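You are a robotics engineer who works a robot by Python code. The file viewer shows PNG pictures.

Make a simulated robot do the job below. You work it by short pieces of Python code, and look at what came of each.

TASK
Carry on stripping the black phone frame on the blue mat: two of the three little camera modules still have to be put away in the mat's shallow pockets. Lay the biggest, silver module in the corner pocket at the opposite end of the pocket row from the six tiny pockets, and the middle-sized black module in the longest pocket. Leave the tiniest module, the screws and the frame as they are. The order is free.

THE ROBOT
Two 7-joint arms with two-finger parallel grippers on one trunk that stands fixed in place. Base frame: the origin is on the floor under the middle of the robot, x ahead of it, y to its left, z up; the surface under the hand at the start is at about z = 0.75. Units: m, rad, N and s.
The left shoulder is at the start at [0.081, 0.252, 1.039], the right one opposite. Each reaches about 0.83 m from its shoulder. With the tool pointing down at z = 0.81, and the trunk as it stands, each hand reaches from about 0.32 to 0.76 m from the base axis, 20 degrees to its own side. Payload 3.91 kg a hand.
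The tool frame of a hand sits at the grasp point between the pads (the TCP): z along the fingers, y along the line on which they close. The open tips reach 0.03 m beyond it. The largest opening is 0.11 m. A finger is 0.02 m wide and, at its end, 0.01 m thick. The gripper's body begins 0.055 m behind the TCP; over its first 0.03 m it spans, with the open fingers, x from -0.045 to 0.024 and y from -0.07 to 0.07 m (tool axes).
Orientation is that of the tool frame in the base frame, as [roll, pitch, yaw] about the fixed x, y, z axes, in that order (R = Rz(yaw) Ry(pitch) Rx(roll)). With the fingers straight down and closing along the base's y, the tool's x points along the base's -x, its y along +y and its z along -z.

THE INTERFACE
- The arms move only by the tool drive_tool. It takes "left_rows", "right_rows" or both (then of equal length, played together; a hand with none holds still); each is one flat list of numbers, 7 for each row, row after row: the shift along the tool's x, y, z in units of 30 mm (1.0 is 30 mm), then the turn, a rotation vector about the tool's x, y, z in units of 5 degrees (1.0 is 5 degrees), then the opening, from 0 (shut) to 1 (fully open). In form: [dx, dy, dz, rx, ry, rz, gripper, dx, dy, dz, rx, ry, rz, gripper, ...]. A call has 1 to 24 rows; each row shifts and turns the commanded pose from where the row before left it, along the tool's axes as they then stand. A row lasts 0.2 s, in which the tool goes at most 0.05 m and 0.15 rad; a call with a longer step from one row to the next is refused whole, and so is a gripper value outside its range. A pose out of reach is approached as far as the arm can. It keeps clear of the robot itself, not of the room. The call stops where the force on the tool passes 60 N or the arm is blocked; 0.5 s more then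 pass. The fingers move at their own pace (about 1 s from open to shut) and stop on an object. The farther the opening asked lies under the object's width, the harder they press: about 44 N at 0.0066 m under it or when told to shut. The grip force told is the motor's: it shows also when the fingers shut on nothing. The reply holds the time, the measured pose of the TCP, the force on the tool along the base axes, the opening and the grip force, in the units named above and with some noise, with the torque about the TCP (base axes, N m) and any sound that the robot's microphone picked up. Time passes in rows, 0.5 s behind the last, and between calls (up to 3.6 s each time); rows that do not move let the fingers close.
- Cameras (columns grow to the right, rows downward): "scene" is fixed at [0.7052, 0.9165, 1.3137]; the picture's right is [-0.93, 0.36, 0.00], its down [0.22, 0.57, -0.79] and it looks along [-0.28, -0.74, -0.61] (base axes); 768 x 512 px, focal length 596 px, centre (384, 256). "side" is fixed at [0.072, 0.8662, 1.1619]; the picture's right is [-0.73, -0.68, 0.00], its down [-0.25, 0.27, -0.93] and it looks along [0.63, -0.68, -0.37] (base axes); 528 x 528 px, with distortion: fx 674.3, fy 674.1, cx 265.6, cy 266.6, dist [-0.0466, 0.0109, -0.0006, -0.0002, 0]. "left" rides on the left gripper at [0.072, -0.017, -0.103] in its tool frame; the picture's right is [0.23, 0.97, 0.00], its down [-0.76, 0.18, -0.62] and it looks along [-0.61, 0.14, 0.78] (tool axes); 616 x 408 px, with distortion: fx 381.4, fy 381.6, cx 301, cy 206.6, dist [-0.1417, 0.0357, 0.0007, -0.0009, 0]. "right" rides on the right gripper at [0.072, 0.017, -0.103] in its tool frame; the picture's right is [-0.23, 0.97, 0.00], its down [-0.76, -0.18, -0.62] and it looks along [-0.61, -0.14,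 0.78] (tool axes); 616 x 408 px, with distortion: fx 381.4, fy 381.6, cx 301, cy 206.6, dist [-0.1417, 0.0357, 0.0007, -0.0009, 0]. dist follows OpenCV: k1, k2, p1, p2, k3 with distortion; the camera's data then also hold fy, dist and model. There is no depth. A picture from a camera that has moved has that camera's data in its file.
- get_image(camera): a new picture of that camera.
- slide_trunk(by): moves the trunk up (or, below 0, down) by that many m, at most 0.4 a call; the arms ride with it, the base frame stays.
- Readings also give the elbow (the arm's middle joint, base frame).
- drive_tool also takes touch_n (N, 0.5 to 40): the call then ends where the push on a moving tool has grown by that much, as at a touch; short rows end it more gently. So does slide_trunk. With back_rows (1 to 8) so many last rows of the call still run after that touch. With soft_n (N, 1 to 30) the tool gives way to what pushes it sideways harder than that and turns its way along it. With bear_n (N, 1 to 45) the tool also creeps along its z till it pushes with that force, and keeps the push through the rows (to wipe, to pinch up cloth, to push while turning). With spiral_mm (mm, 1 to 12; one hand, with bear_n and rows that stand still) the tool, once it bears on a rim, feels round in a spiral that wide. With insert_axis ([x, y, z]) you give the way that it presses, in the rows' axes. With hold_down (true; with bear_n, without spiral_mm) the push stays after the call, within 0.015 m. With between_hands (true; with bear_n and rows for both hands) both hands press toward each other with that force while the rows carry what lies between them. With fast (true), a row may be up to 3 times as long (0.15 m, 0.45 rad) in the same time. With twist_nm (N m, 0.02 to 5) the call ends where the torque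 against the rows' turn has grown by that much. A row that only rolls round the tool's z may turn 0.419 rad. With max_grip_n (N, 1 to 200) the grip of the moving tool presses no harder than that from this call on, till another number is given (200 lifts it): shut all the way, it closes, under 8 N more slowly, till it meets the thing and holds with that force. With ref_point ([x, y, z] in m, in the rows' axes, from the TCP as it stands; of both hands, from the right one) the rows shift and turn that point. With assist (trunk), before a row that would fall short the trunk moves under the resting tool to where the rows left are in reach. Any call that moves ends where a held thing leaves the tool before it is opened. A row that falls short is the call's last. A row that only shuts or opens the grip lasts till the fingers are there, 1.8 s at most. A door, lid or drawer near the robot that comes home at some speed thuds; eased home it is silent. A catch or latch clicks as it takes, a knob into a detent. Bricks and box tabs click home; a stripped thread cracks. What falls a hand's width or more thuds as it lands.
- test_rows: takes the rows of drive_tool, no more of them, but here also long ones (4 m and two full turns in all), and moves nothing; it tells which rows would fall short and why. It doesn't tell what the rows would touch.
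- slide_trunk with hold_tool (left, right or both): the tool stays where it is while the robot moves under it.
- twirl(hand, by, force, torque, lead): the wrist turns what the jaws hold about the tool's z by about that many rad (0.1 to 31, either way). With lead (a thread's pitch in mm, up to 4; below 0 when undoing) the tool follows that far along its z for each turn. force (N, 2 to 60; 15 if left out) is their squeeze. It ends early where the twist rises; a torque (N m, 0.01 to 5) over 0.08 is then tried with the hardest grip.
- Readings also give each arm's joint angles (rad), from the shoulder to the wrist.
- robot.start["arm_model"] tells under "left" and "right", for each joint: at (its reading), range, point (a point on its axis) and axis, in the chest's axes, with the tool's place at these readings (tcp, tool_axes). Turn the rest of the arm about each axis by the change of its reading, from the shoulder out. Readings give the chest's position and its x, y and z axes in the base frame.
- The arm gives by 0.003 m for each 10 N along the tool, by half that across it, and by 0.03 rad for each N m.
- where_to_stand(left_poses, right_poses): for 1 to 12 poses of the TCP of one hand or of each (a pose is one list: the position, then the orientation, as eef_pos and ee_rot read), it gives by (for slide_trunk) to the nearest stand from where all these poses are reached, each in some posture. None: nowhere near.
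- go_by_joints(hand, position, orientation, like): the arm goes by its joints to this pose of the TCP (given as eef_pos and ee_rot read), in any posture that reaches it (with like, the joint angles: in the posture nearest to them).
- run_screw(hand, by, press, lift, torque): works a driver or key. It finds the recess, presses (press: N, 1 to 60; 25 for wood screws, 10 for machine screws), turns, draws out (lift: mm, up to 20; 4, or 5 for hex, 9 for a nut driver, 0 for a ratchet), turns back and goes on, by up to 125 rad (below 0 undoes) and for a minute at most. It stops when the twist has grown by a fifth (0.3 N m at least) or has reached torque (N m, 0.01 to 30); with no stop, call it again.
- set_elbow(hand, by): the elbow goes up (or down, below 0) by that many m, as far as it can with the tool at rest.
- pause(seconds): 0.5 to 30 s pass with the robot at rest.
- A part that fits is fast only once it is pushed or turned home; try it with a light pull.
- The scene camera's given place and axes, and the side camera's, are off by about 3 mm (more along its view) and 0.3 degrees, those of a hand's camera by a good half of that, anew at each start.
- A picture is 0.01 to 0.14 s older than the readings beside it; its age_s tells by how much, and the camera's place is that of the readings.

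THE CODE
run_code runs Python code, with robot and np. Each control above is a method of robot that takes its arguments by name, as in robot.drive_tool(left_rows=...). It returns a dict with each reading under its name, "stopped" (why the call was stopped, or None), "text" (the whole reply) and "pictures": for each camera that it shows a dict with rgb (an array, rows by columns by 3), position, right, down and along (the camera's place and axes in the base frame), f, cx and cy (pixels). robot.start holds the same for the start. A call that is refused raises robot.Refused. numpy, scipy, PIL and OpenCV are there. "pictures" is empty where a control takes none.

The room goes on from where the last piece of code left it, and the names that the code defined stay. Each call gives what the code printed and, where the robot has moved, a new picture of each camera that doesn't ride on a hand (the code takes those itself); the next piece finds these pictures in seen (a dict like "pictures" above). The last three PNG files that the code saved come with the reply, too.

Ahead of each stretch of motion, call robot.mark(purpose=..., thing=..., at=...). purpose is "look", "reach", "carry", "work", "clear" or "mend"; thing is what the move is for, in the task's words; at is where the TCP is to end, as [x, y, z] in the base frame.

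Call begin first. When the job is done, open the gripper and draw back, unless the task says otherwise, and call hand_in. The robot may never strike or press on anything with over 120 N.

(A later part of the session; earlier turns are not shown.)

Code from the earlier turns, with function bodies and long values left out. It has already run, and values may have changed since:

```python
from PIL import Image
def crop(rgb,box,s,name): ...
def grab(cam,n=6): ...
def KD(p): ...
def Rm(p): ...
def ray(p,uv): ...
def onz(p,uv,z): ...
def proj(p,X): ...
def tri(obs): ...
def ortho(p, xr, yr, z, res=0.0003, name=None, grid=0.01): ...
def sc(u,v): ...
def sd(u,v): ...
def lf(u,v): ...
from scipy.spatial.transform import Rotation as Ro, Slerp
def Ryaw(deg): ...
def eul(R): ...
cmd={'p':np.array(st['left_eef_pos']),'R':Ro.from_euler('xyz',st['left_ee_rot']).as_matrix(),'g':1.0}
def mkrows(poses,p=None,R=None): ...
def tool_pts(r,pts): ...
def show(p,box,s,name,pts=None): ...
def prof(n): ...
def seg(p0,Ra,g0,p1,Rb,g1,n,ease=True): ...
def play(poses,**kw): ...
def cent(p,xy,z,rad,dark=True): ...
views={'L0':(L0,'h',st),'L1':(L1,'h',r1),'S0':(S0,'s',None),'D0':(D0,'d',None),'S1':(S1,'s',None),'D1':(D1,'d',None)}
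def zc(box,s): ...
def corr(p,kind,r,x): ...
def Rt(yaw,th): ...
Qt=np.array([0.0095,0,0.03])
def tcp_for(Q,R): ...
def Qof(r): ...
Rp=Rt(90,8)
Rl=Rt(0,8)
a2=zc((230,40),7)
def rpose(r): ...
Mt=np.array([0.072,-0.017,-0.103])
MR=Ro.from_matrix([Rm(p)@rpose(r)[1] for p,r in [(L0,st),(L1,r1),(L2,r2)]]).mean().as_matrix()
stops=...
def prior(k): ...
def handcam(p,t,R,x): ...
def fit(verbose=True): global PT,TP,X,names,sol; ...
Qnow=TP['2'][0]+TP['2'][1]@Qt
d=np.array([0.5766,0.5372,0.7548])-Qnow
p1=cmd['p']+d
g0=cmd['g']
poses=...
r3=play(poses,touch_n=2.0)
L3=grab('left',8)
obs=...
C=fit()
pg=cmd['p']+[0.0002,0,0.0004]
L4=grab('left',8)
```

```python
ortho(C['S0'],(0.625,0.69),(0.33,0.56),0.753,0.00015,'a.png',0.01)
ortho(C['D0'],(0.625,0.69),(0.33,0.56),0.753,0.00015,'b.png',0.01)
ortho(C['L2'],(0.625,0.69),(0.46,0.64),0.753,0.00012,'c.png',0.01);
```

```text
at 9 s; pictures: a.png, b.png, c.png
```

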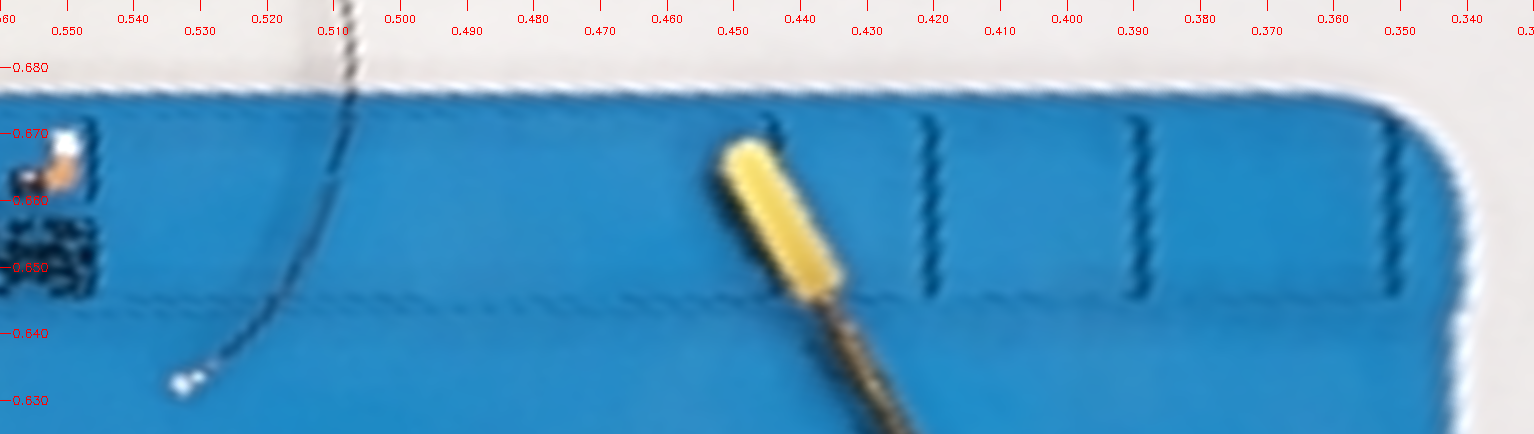

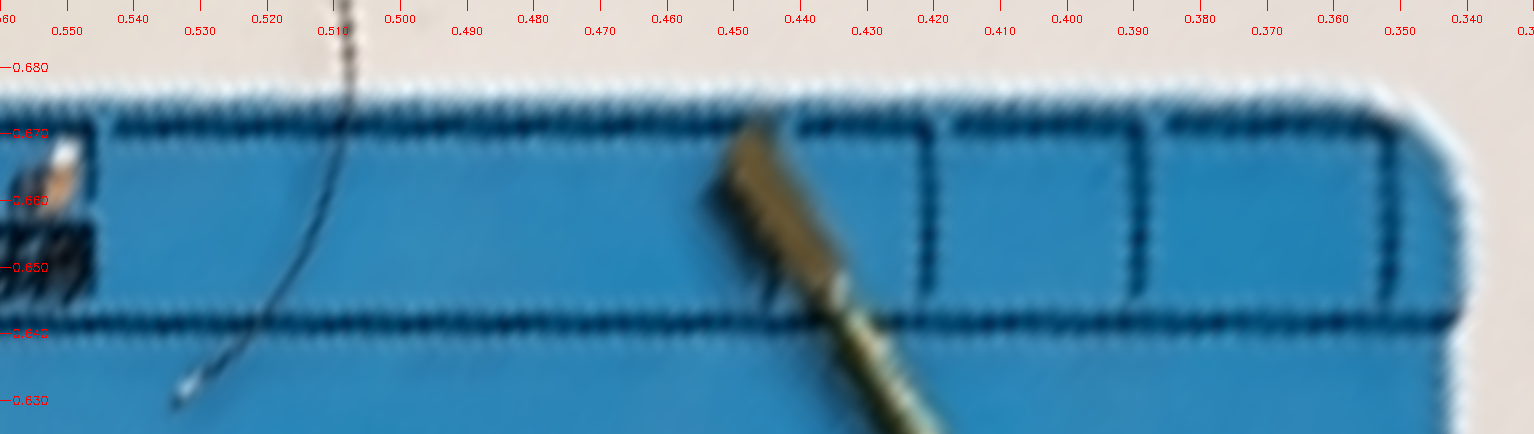

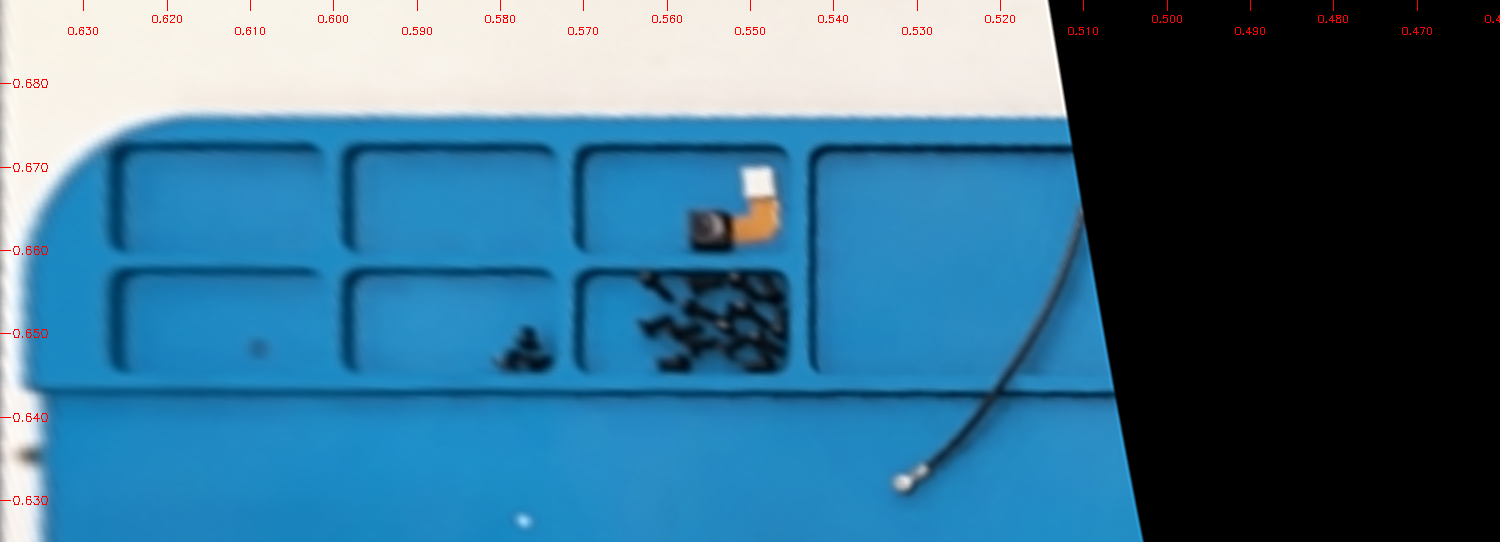

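```python
def arc(Q1,R1,g1,ztop,n,k1=2,k2=1,gk=None):
    Ra=cmd['R'];Q0=cmd['p']+Ra@Qt; g0=cmd['g'];Q1=np.array(Q1,float)
    m=n-k1-k2; s=np.r_[np.zeros(k1),prof(m),np.ones(k2)]; s=np.clip(s,0,1)
    sl=Slerp([0,1],Ro.from_matrix([Ra,R1])); out=[]
    ku=k1+3;kd=k2+3
    sm=lambda t:(1-np.cos(np.pi*np.clip(t,0,1)))/2
    for i in range(n):
        Q=Q0+(Q1-Q0)*s[i]
        Q[2]=Q0[2]+(ztop-Q0[2])*sm((i+1)/ku)+(Q1[2]-ztop)*sm((i+1-(n-kd))/kd)
        R=sl(s[i]).as_matrix(); out.append((tcp_for(Q,R),R,g0+(g1-g0)*s[i]))
    return out
poses=arc((0.660,0.368,0.7615),Rl,0.0,0.787,17)
t=robot.test_rows(left_rows=mkrows(poses));print(t['text'])
if 'every row' in t['text']:
    robot.mark(purpose='carry',thing='silver camera module',at=tcp_for((0.660,0.368,0.7523),Rl).tolist())
    r5=play(poses); print(Qof(r5),r5['left_joint angles'])
    L5=grab('left',8);S5=grab('scene');D5=grab('side')
    Image.fromarray(L5['rgb']).resize((1232,816),Image.BICUBIC).save('a.png')
    show(L5,(230,40,400,210),7,'b.png')
    c5=handcam(L5,cmd['p'],cmd['R'],X)
    ortho(c5,(0.62,0.69),(0.33,0.42),0.753,0.00008,'c.png',0.005);
```

```text
every row is in reach
stopped: None | t 12.5 pos [0.6643, 0.3689, 0.7925] rot [-3.139, 0.141, 3.139] F [0.8, -0.5, -0.7] Tq [0.01, 0.01, 0.0] w 0.008 gf 7.6
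[0.6591 0.3688 0.7615] [-0.719, 2.503, 0.827, 1.133, 1.997, -1.026, 0.333]
at 13 s; pictures: scene, side, a.png, b.png, c.png
```

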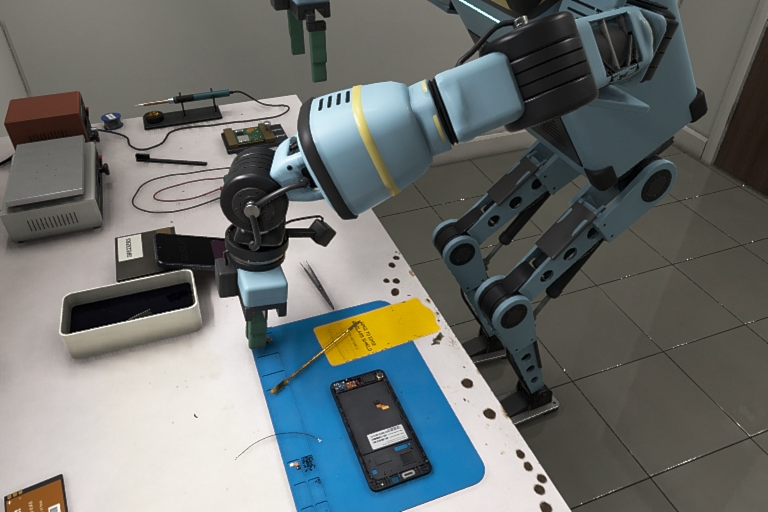

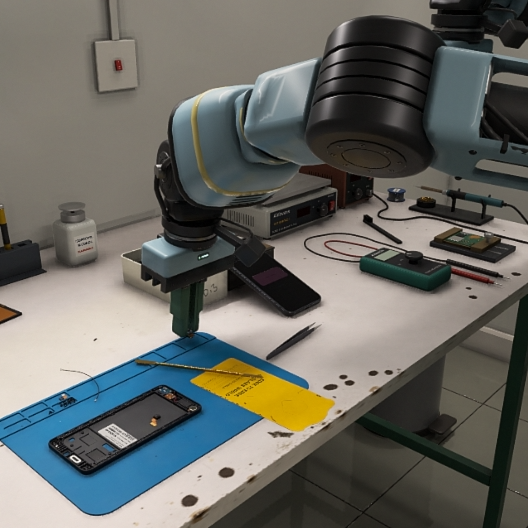

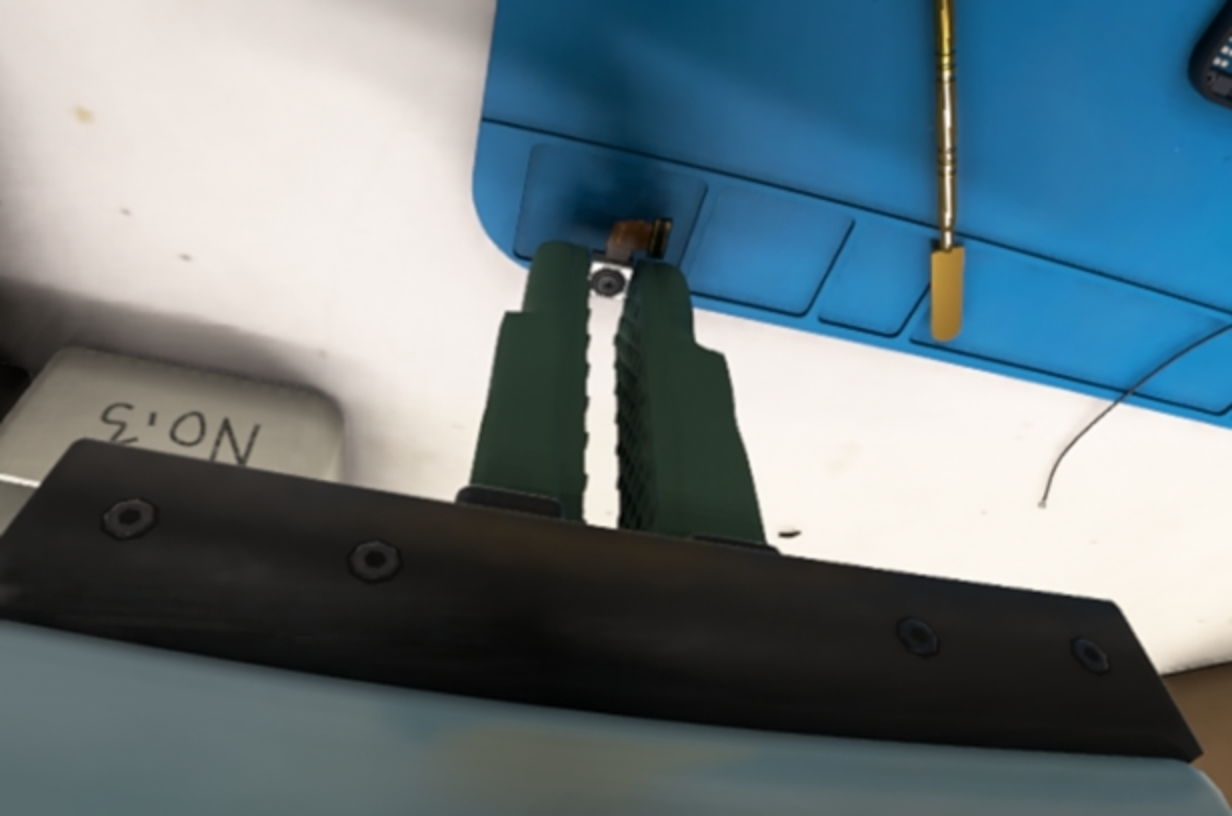

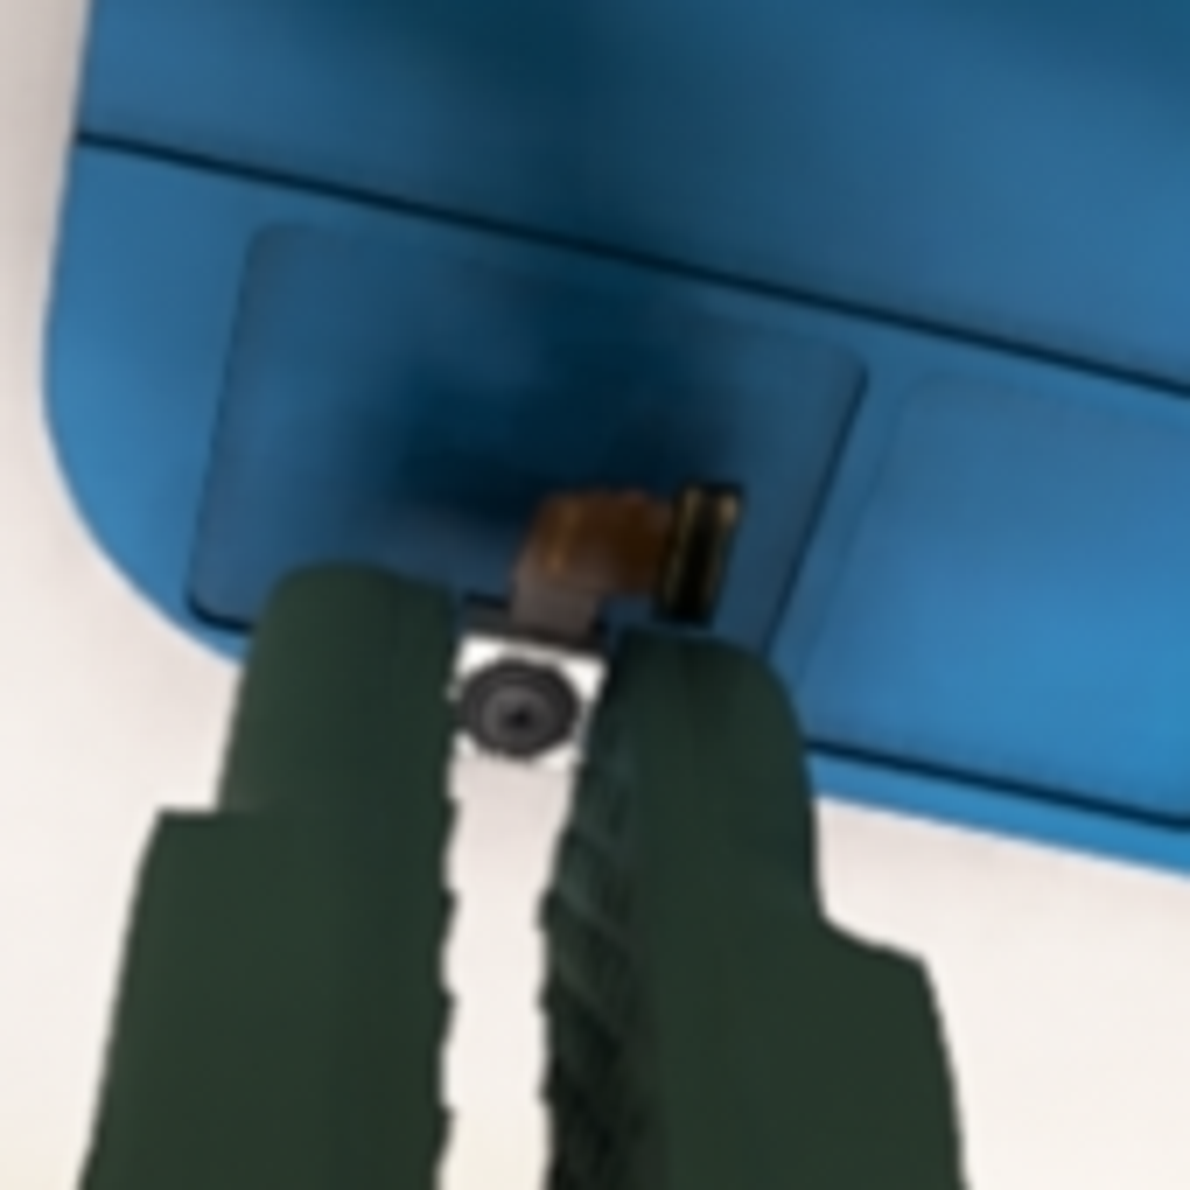

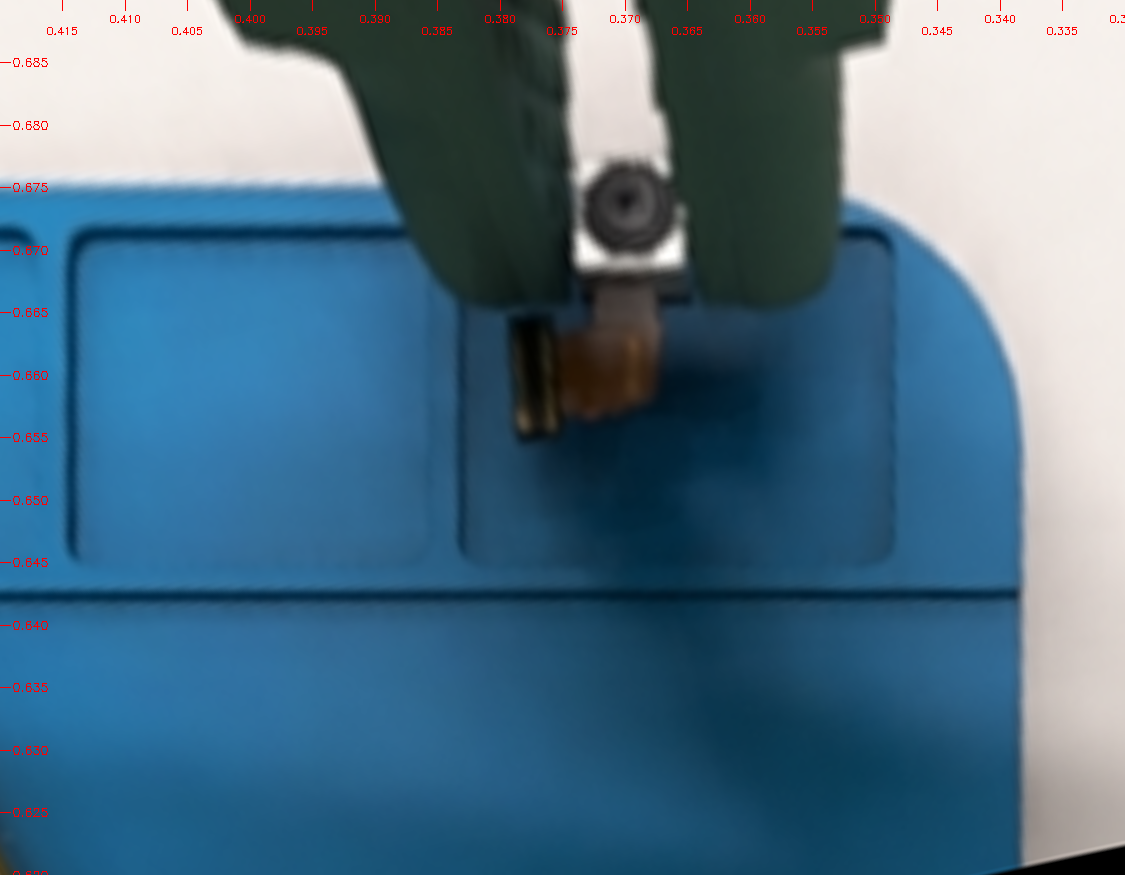

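```python
pa=tcp_for((0.659,0.366,0.7585),Rl); p1=tcp_for((0.659,0.366,0.7537),Rl)
poses=[(pa,Rl,0.)]+seg(pa,Rl,0,p1,Rl,0,2,False)+seg(p1,Rl,0,p1-[0,0,0.004],Rl,0,10,False)
r6=play(poses,touch_n=2.0); print(Qof(r6))
L6=grab('left',8)
show(L6,(230,40,400,210),7,'a.png')
```

```text
stopped: stopped in row 11 (left hand): the force on the tool changed by as much as was asked; the commanded pose now lies on the row's line, as far along as the tool got | t 15.1 pos [0.6637, 0.3668, 0.7823] rot [-3.139, 0.141, 3.141] F [-0.6, 0.5, 0.7] Tq [0.01, 0.04, 0.01] w 0.008 gf 7.6
[0.6585 0.3667 0.7513]
at 15 s; pictures: scene, side, a.png
```

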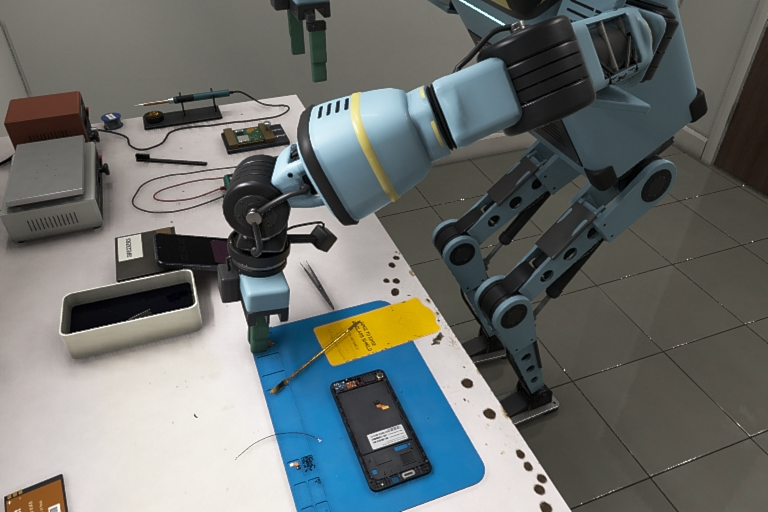

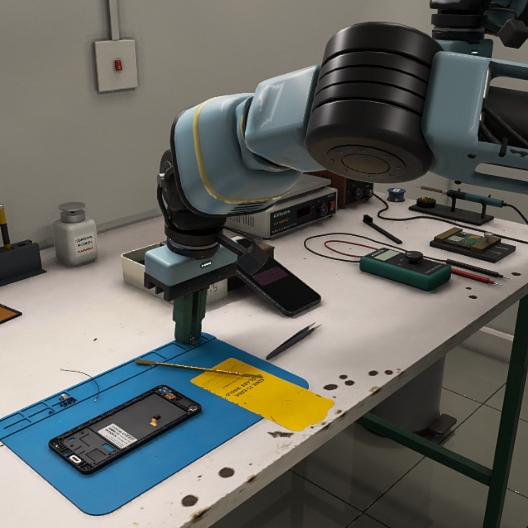

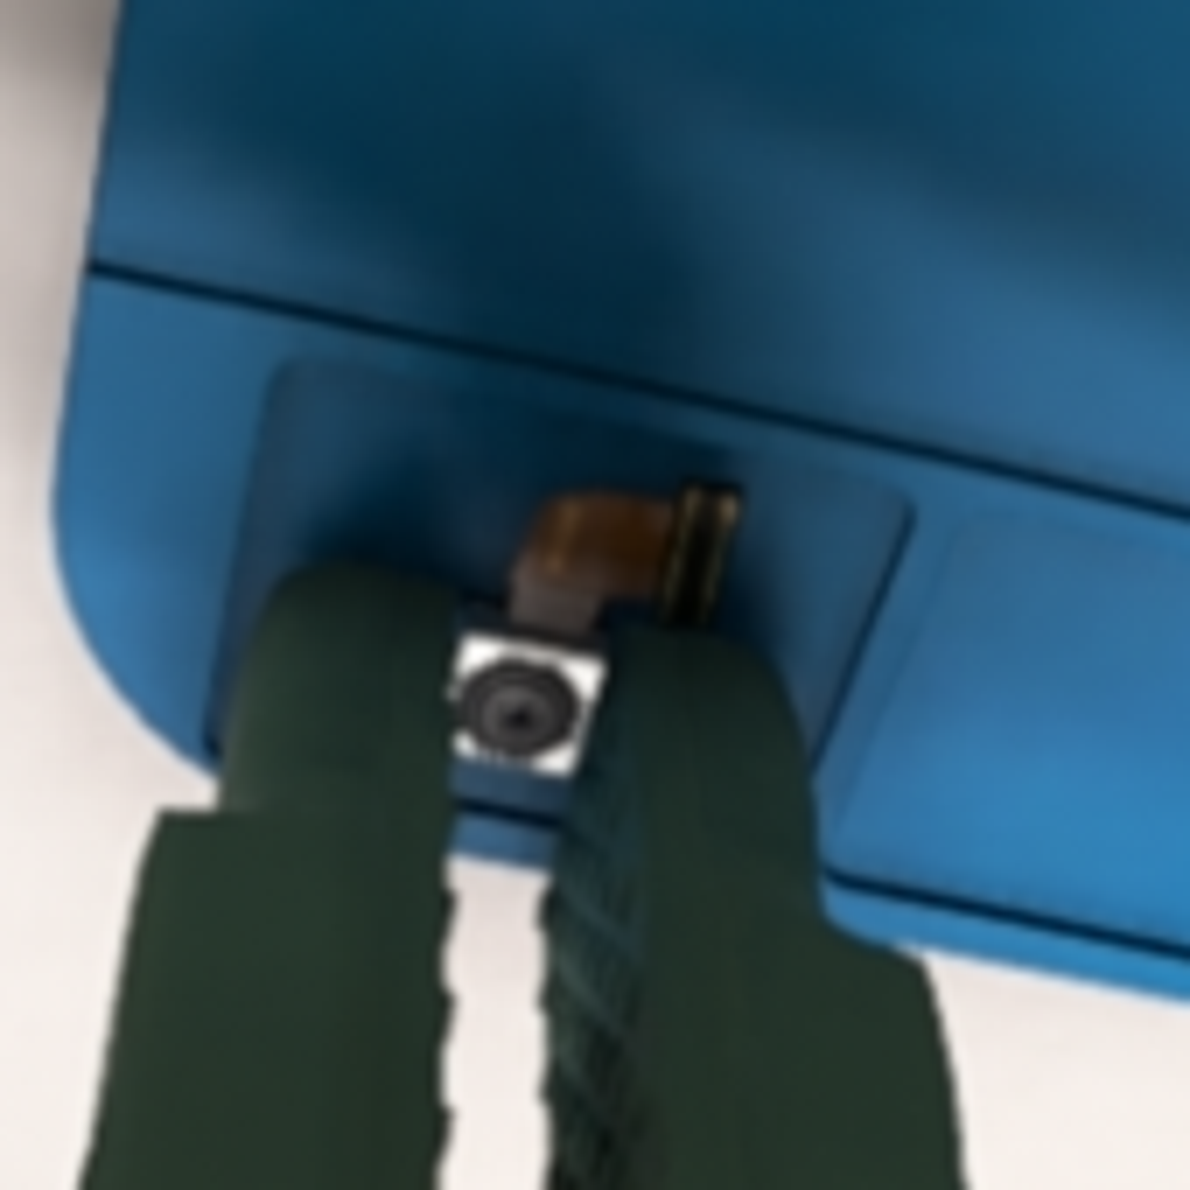

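```python
cmd['p']=tcp_for((0.659,0.366,0.7512),Rl);cmd['R']=Rl
robot.mark(purpose='clear',thing='silver camera module',at=tcp_for((0.659,0.366,0.775),Rl).tolist())
pg=cmd['p']+[0,0,0.0003]; go=0.012/0.11
r7=play([(pg,Rl,go),(pg,Rl,go)])
L7=grab('left',6)
show(L7,(230,40,400,210),7,'a.png')
ortho(C['L3'],(0.535,0.575),(0.49,0.53),0.7527,0.00004,'b.png',0.002)
ortho(C['L3'],(0.535,0.575),(0.49,0.53),0.7545,0.00004,'c.png',0.002);
```

```text
stopped: None | t 16.4 pos [0.6648, 0.3685, 0.7835] rot [3.141, 0.144, -3.14] F [0.3, 2.6, 2.9] Tq [0.07, 0.01, -0.05] w 0.0131 gf 1.5
at 16 s; pictures: scene, side, a.png, b.png, c.png
```

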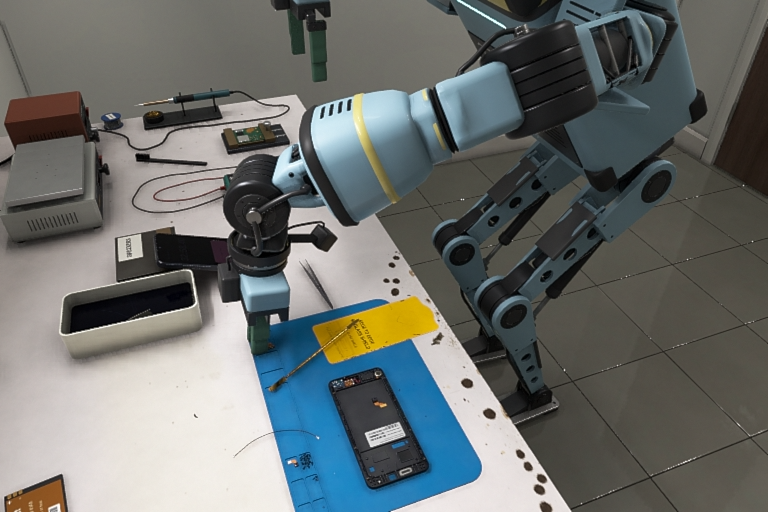

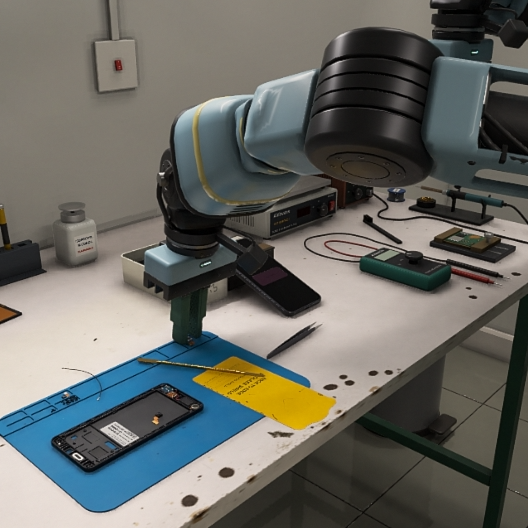

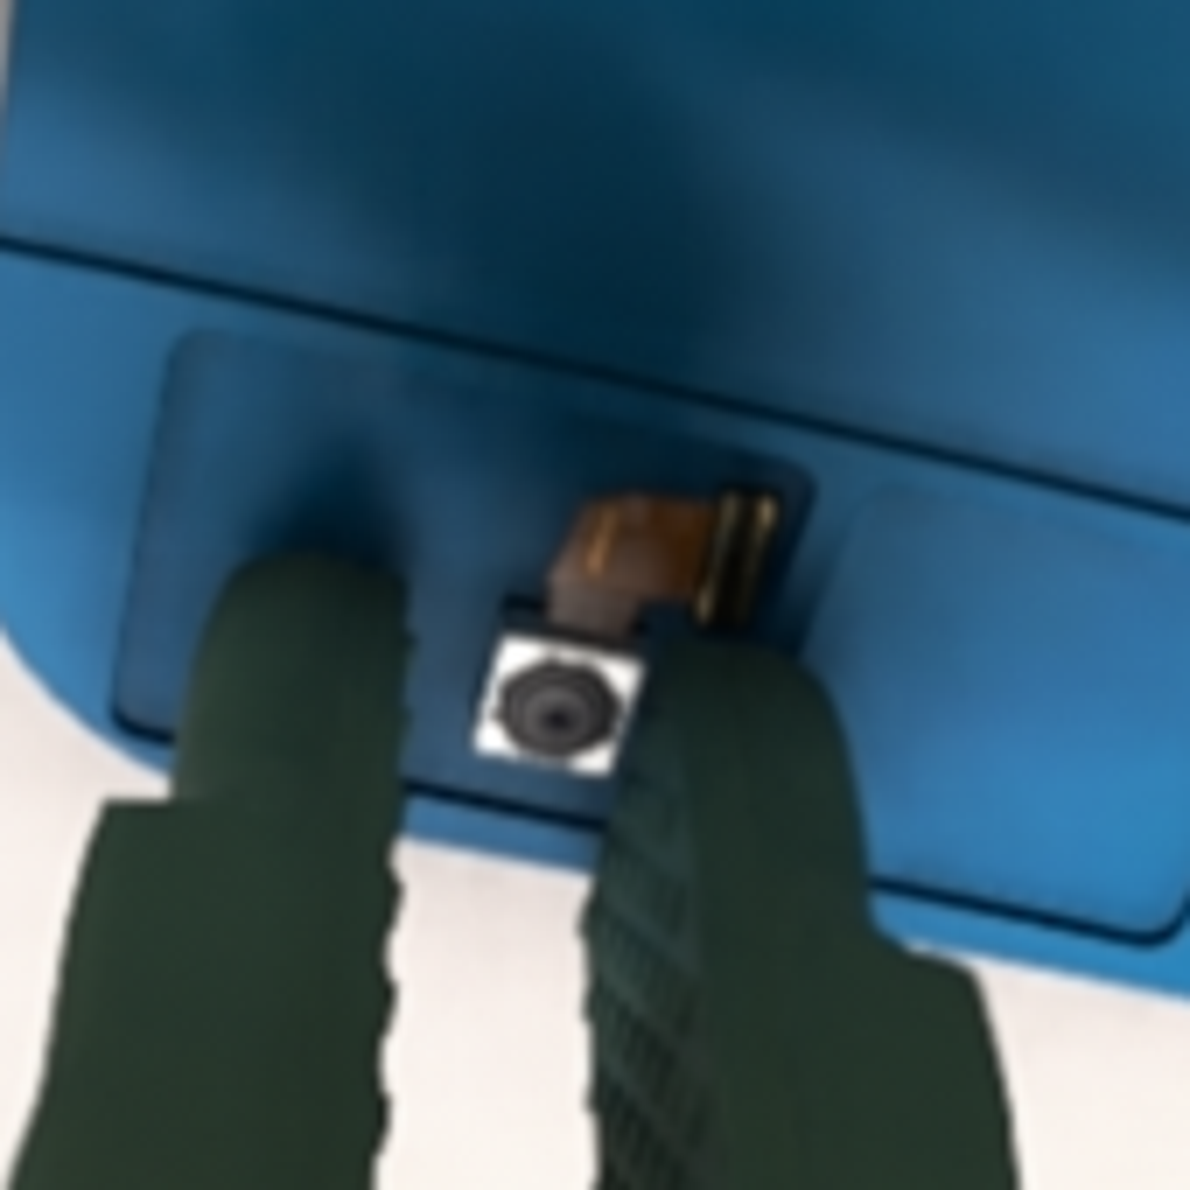

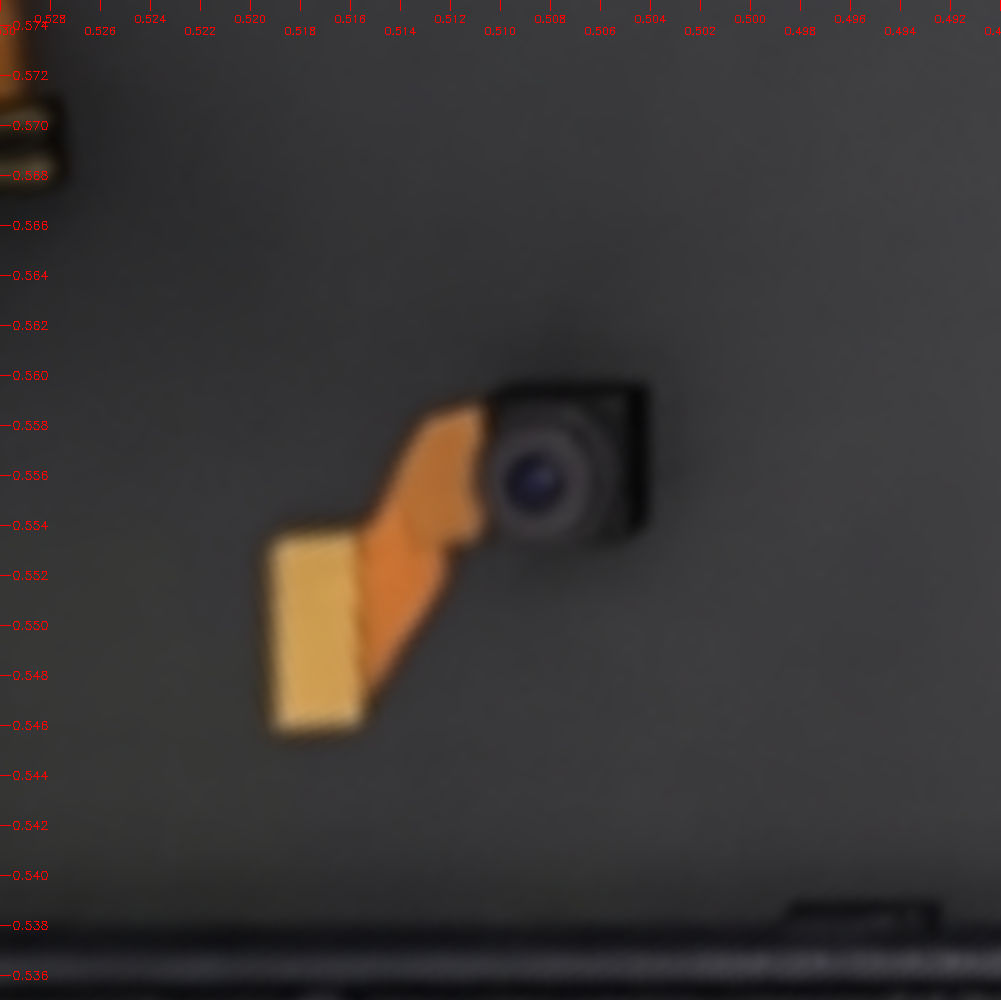

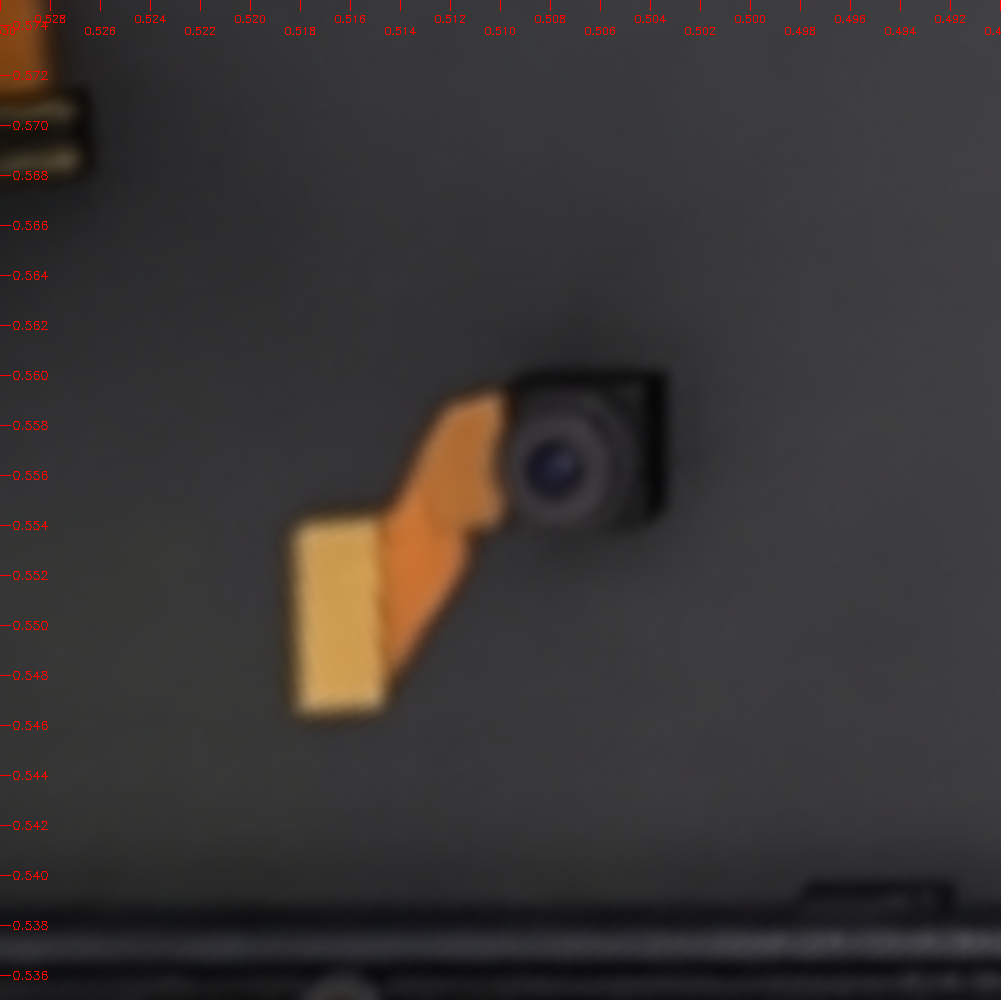

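```python
print(r6['text']);print(r7['text'])
S7=grab('scene');D7=grab('side')
cS=corr(S7,'s',None,X);cD=corr(D7,'d',None,X)
ortho(cS,(0.46,0.69),(0.32,0.65),0.753,0.00025,'a.png',0.01)
R2=Rm(L7).T@MR; t2=np.array(L7['position'])-R2@Mt; print(t2,eul(R2),t2+R2@Qt,Qof(r7))
t7=(t2+rpose(r7)[0])/2
c7=handcam(L7,t7,R2,X)
ortho(c7,(0.63,0.685),(0.335,0.40),0.7525,0.00006,'b.png',0.005)
show(D7,(160,310,230,365),14,'c.png')
```

```text
t: 15.1
left_eef_pos: [0.6637, 0.3668, 0.7823]
left_ee_rot: [-3.139, 0.141, 3.141]
left_force: [-0.6, 0.5, 0.7]
left_wrist_torque: [0.01, 0.04, 0.01]
left_gripper_width: 0.008
left_grasp_force: 7.6
left_joint angles: [-0.733, 2.506, 0.824, 1.136, 1.991, -1.009, 0.344]
left_elbow: [0.3584, 0.4276, 1.0847]
right_eef_pos: [0.4955, 0.0483, 1.0111]
right_ee_rot: [-3.141, 0.0, -3.141]
right_force: [0.6, -0.5, -0.3]
right_wrist_torque: [0.0, -0.02, 0.02]
right_gripper_width: 0.1101
right_grasp_force: 0.0
right_joint angles: [2.353, 0.028, -1.314, 1.346, -1.433, 1.866, -1.778]
right_elbow: [0.4036, -0.2329, 1.1102]
left joints allow a turn about the tool's z of: [3.316, -2.618]
trunk travel left (down, up): [-0.298, 0.216]
chest position: [0.0636, 0.0009, 1.0476]
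chest axes: [[0.8319, 0.0, -0.555], [0.0, 1.0, 0.0], [0.555, 0.0, 0.8319]]
stopped in row 11 (left hand): the force on the tool changed by as much as was asked; the commanded pose now lies on the row's line, as far along as the tool got
t: 16.4
left_eef_pos: [0.6648, 0.3685, 0.7835]
left_ee_rot: [3.141, 0.144, -3.14]
left_force: [0.3, 2.6, 2.9]
left_wrist_torque: [0.07, 0.01, -0.05]
left_gripper_width: 0.0131
left_grasp_force: 1.5
left_joint angles: [-0.733, 2.494, 0.85, 1.143, 1.963, -1.023, 0.358]
left_elbow: [0.3555, 0.4353, 1.0838]
right_eef_pos: [0.4955, 0.0484, 1.0111]
right_ee_rot: [-3.141, 0.0, -3.141]
right_force: [-0.1, 0.0, 1.0]
right_wrist_torque: [0.03, 0.0, 0.02]
right_gripper_width: 0.1101
right_grasp_force: 0.0
right_joint angles: [2.361, 0.026, -1.314, 1.342, -1.428, 1.868, -1.778]
right_elbow: [0.4084, -0.2335, 1.1051]
left joints allow a turn about the tool's z of: [3.316, -2.618]
trunk travel left (down, up): [-0.298, 0.216]
chest position: [0.0639, -0.0007, 1.0453]
chest axes: [[0.8305, -0.0001, -0.557], [0.0, 1.0, -0.0001], [0.557, 0.0001, 0.8305]]
[0.663  0.3679 0.7844] [3.1400295821963042, 0.14369180507648016, -3.139640948216399] [0.6579 0.368  0.7533] [0.6597 0.3685 0.7524]
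at 16 s; pictures: a.png, b.png, c.png
```

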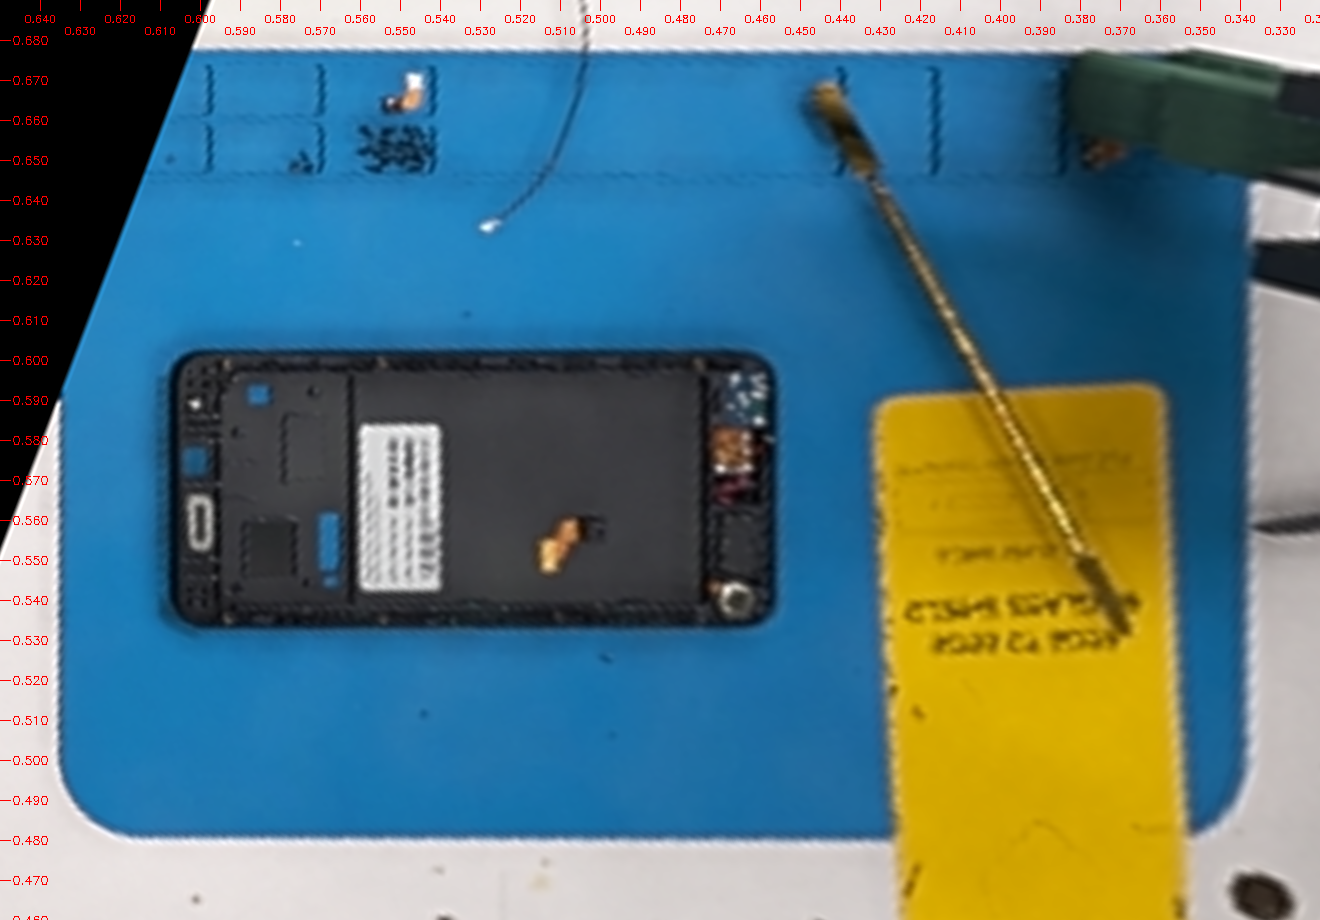

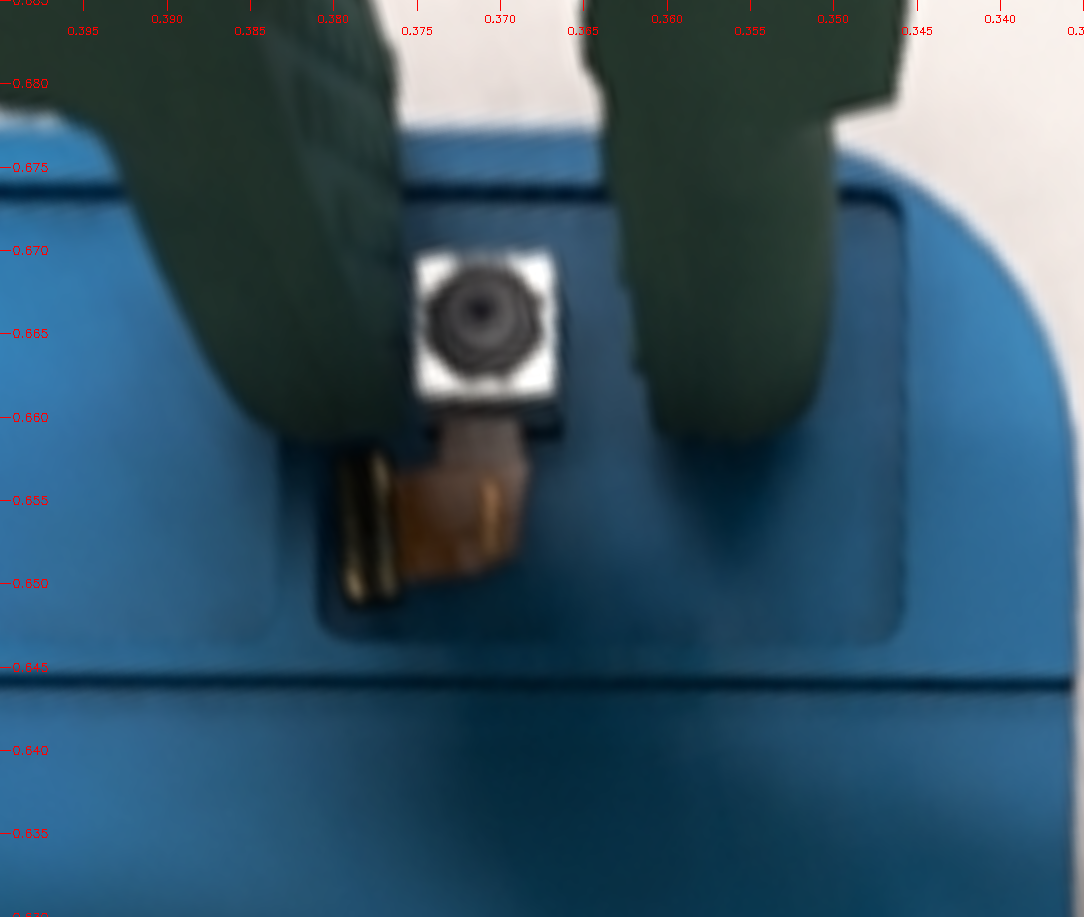

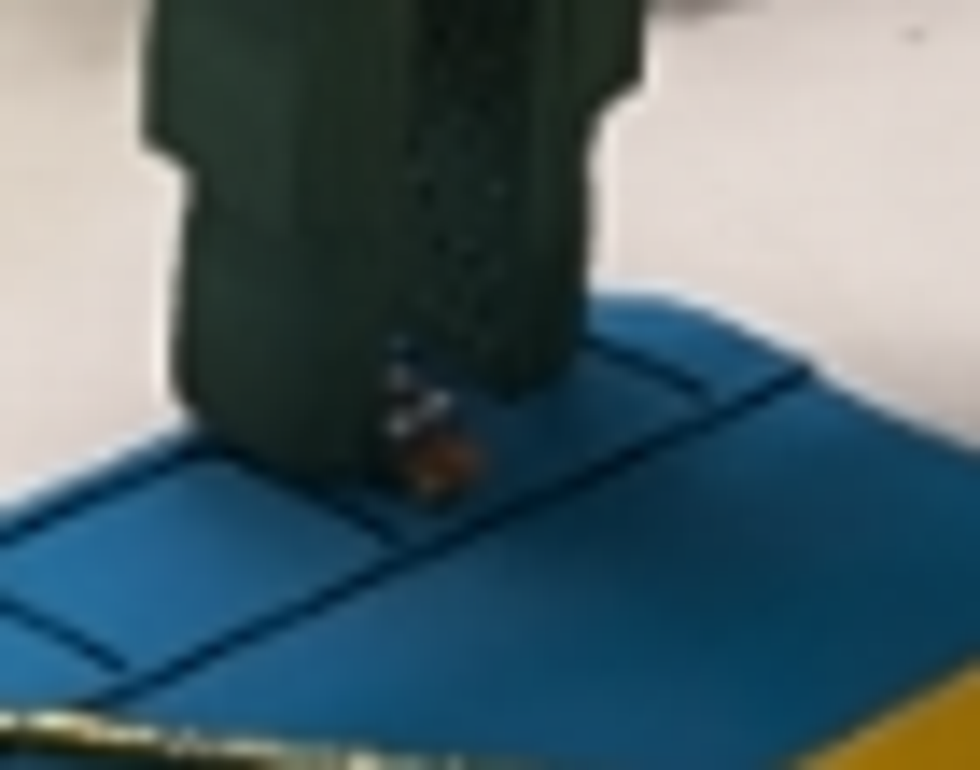

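```python
p0=cmd['p'].copy()
r8=play([(p0+[0,0.001,0.002],Rl,go),(p0+[0,0.0017,0.005],Rl,go),(p0+[0,0.002,0.011],Rl,go),(p0+[0,0.002,0.019],Rl,go)])
print(r8['left_joint angles'],r8['chest position'],r8['chest axes'])
L8=grab('left',8);S8=grab('scene');D8=grab('side')
R2=Rm(L8).T@MR; t2=np.array(L8['position'])-R2@Mt; print(cmd['p'],t2,r8['left_eef_pos'])
t8=(t2+rpose(r8)[0])/2
c8=handcam(L8,t8,R2,X)
ortho(c8,(0.63,0.685),(0.335,0.40),0.7525,0.00006,'a.png',0.005)
show(D8,(160,310,230,365),14,'b.png')
show(S8,(235,315,295,370),14,'c.png')
```

```text
stopped: None | t 17.9 pos [0.6651, 0.37, 0.8018] rot [-3.141, 0.142, -3.14] F [-0.5, 0.6, -0.9] Tq [-0.01, 0.01, 0.01] w 0.0131 gf 0.1
[-0.702, 2.487, 0.853, 1.15, 1.97, -1.054, 0.351] [0.0639, -0.0008, 1.0453] [[0.8305, 0.0, -0.557], [0.0, 1.0, 0.0], [0.557, 0.0, 0.8305]]
[0.6642 0.368  0.8015] [0.6638 0.3695 0.8024] [0.6651, 0.37, 0.8018]
at 18 s; pictures: scene, side, a.png, b.png, c.png
```

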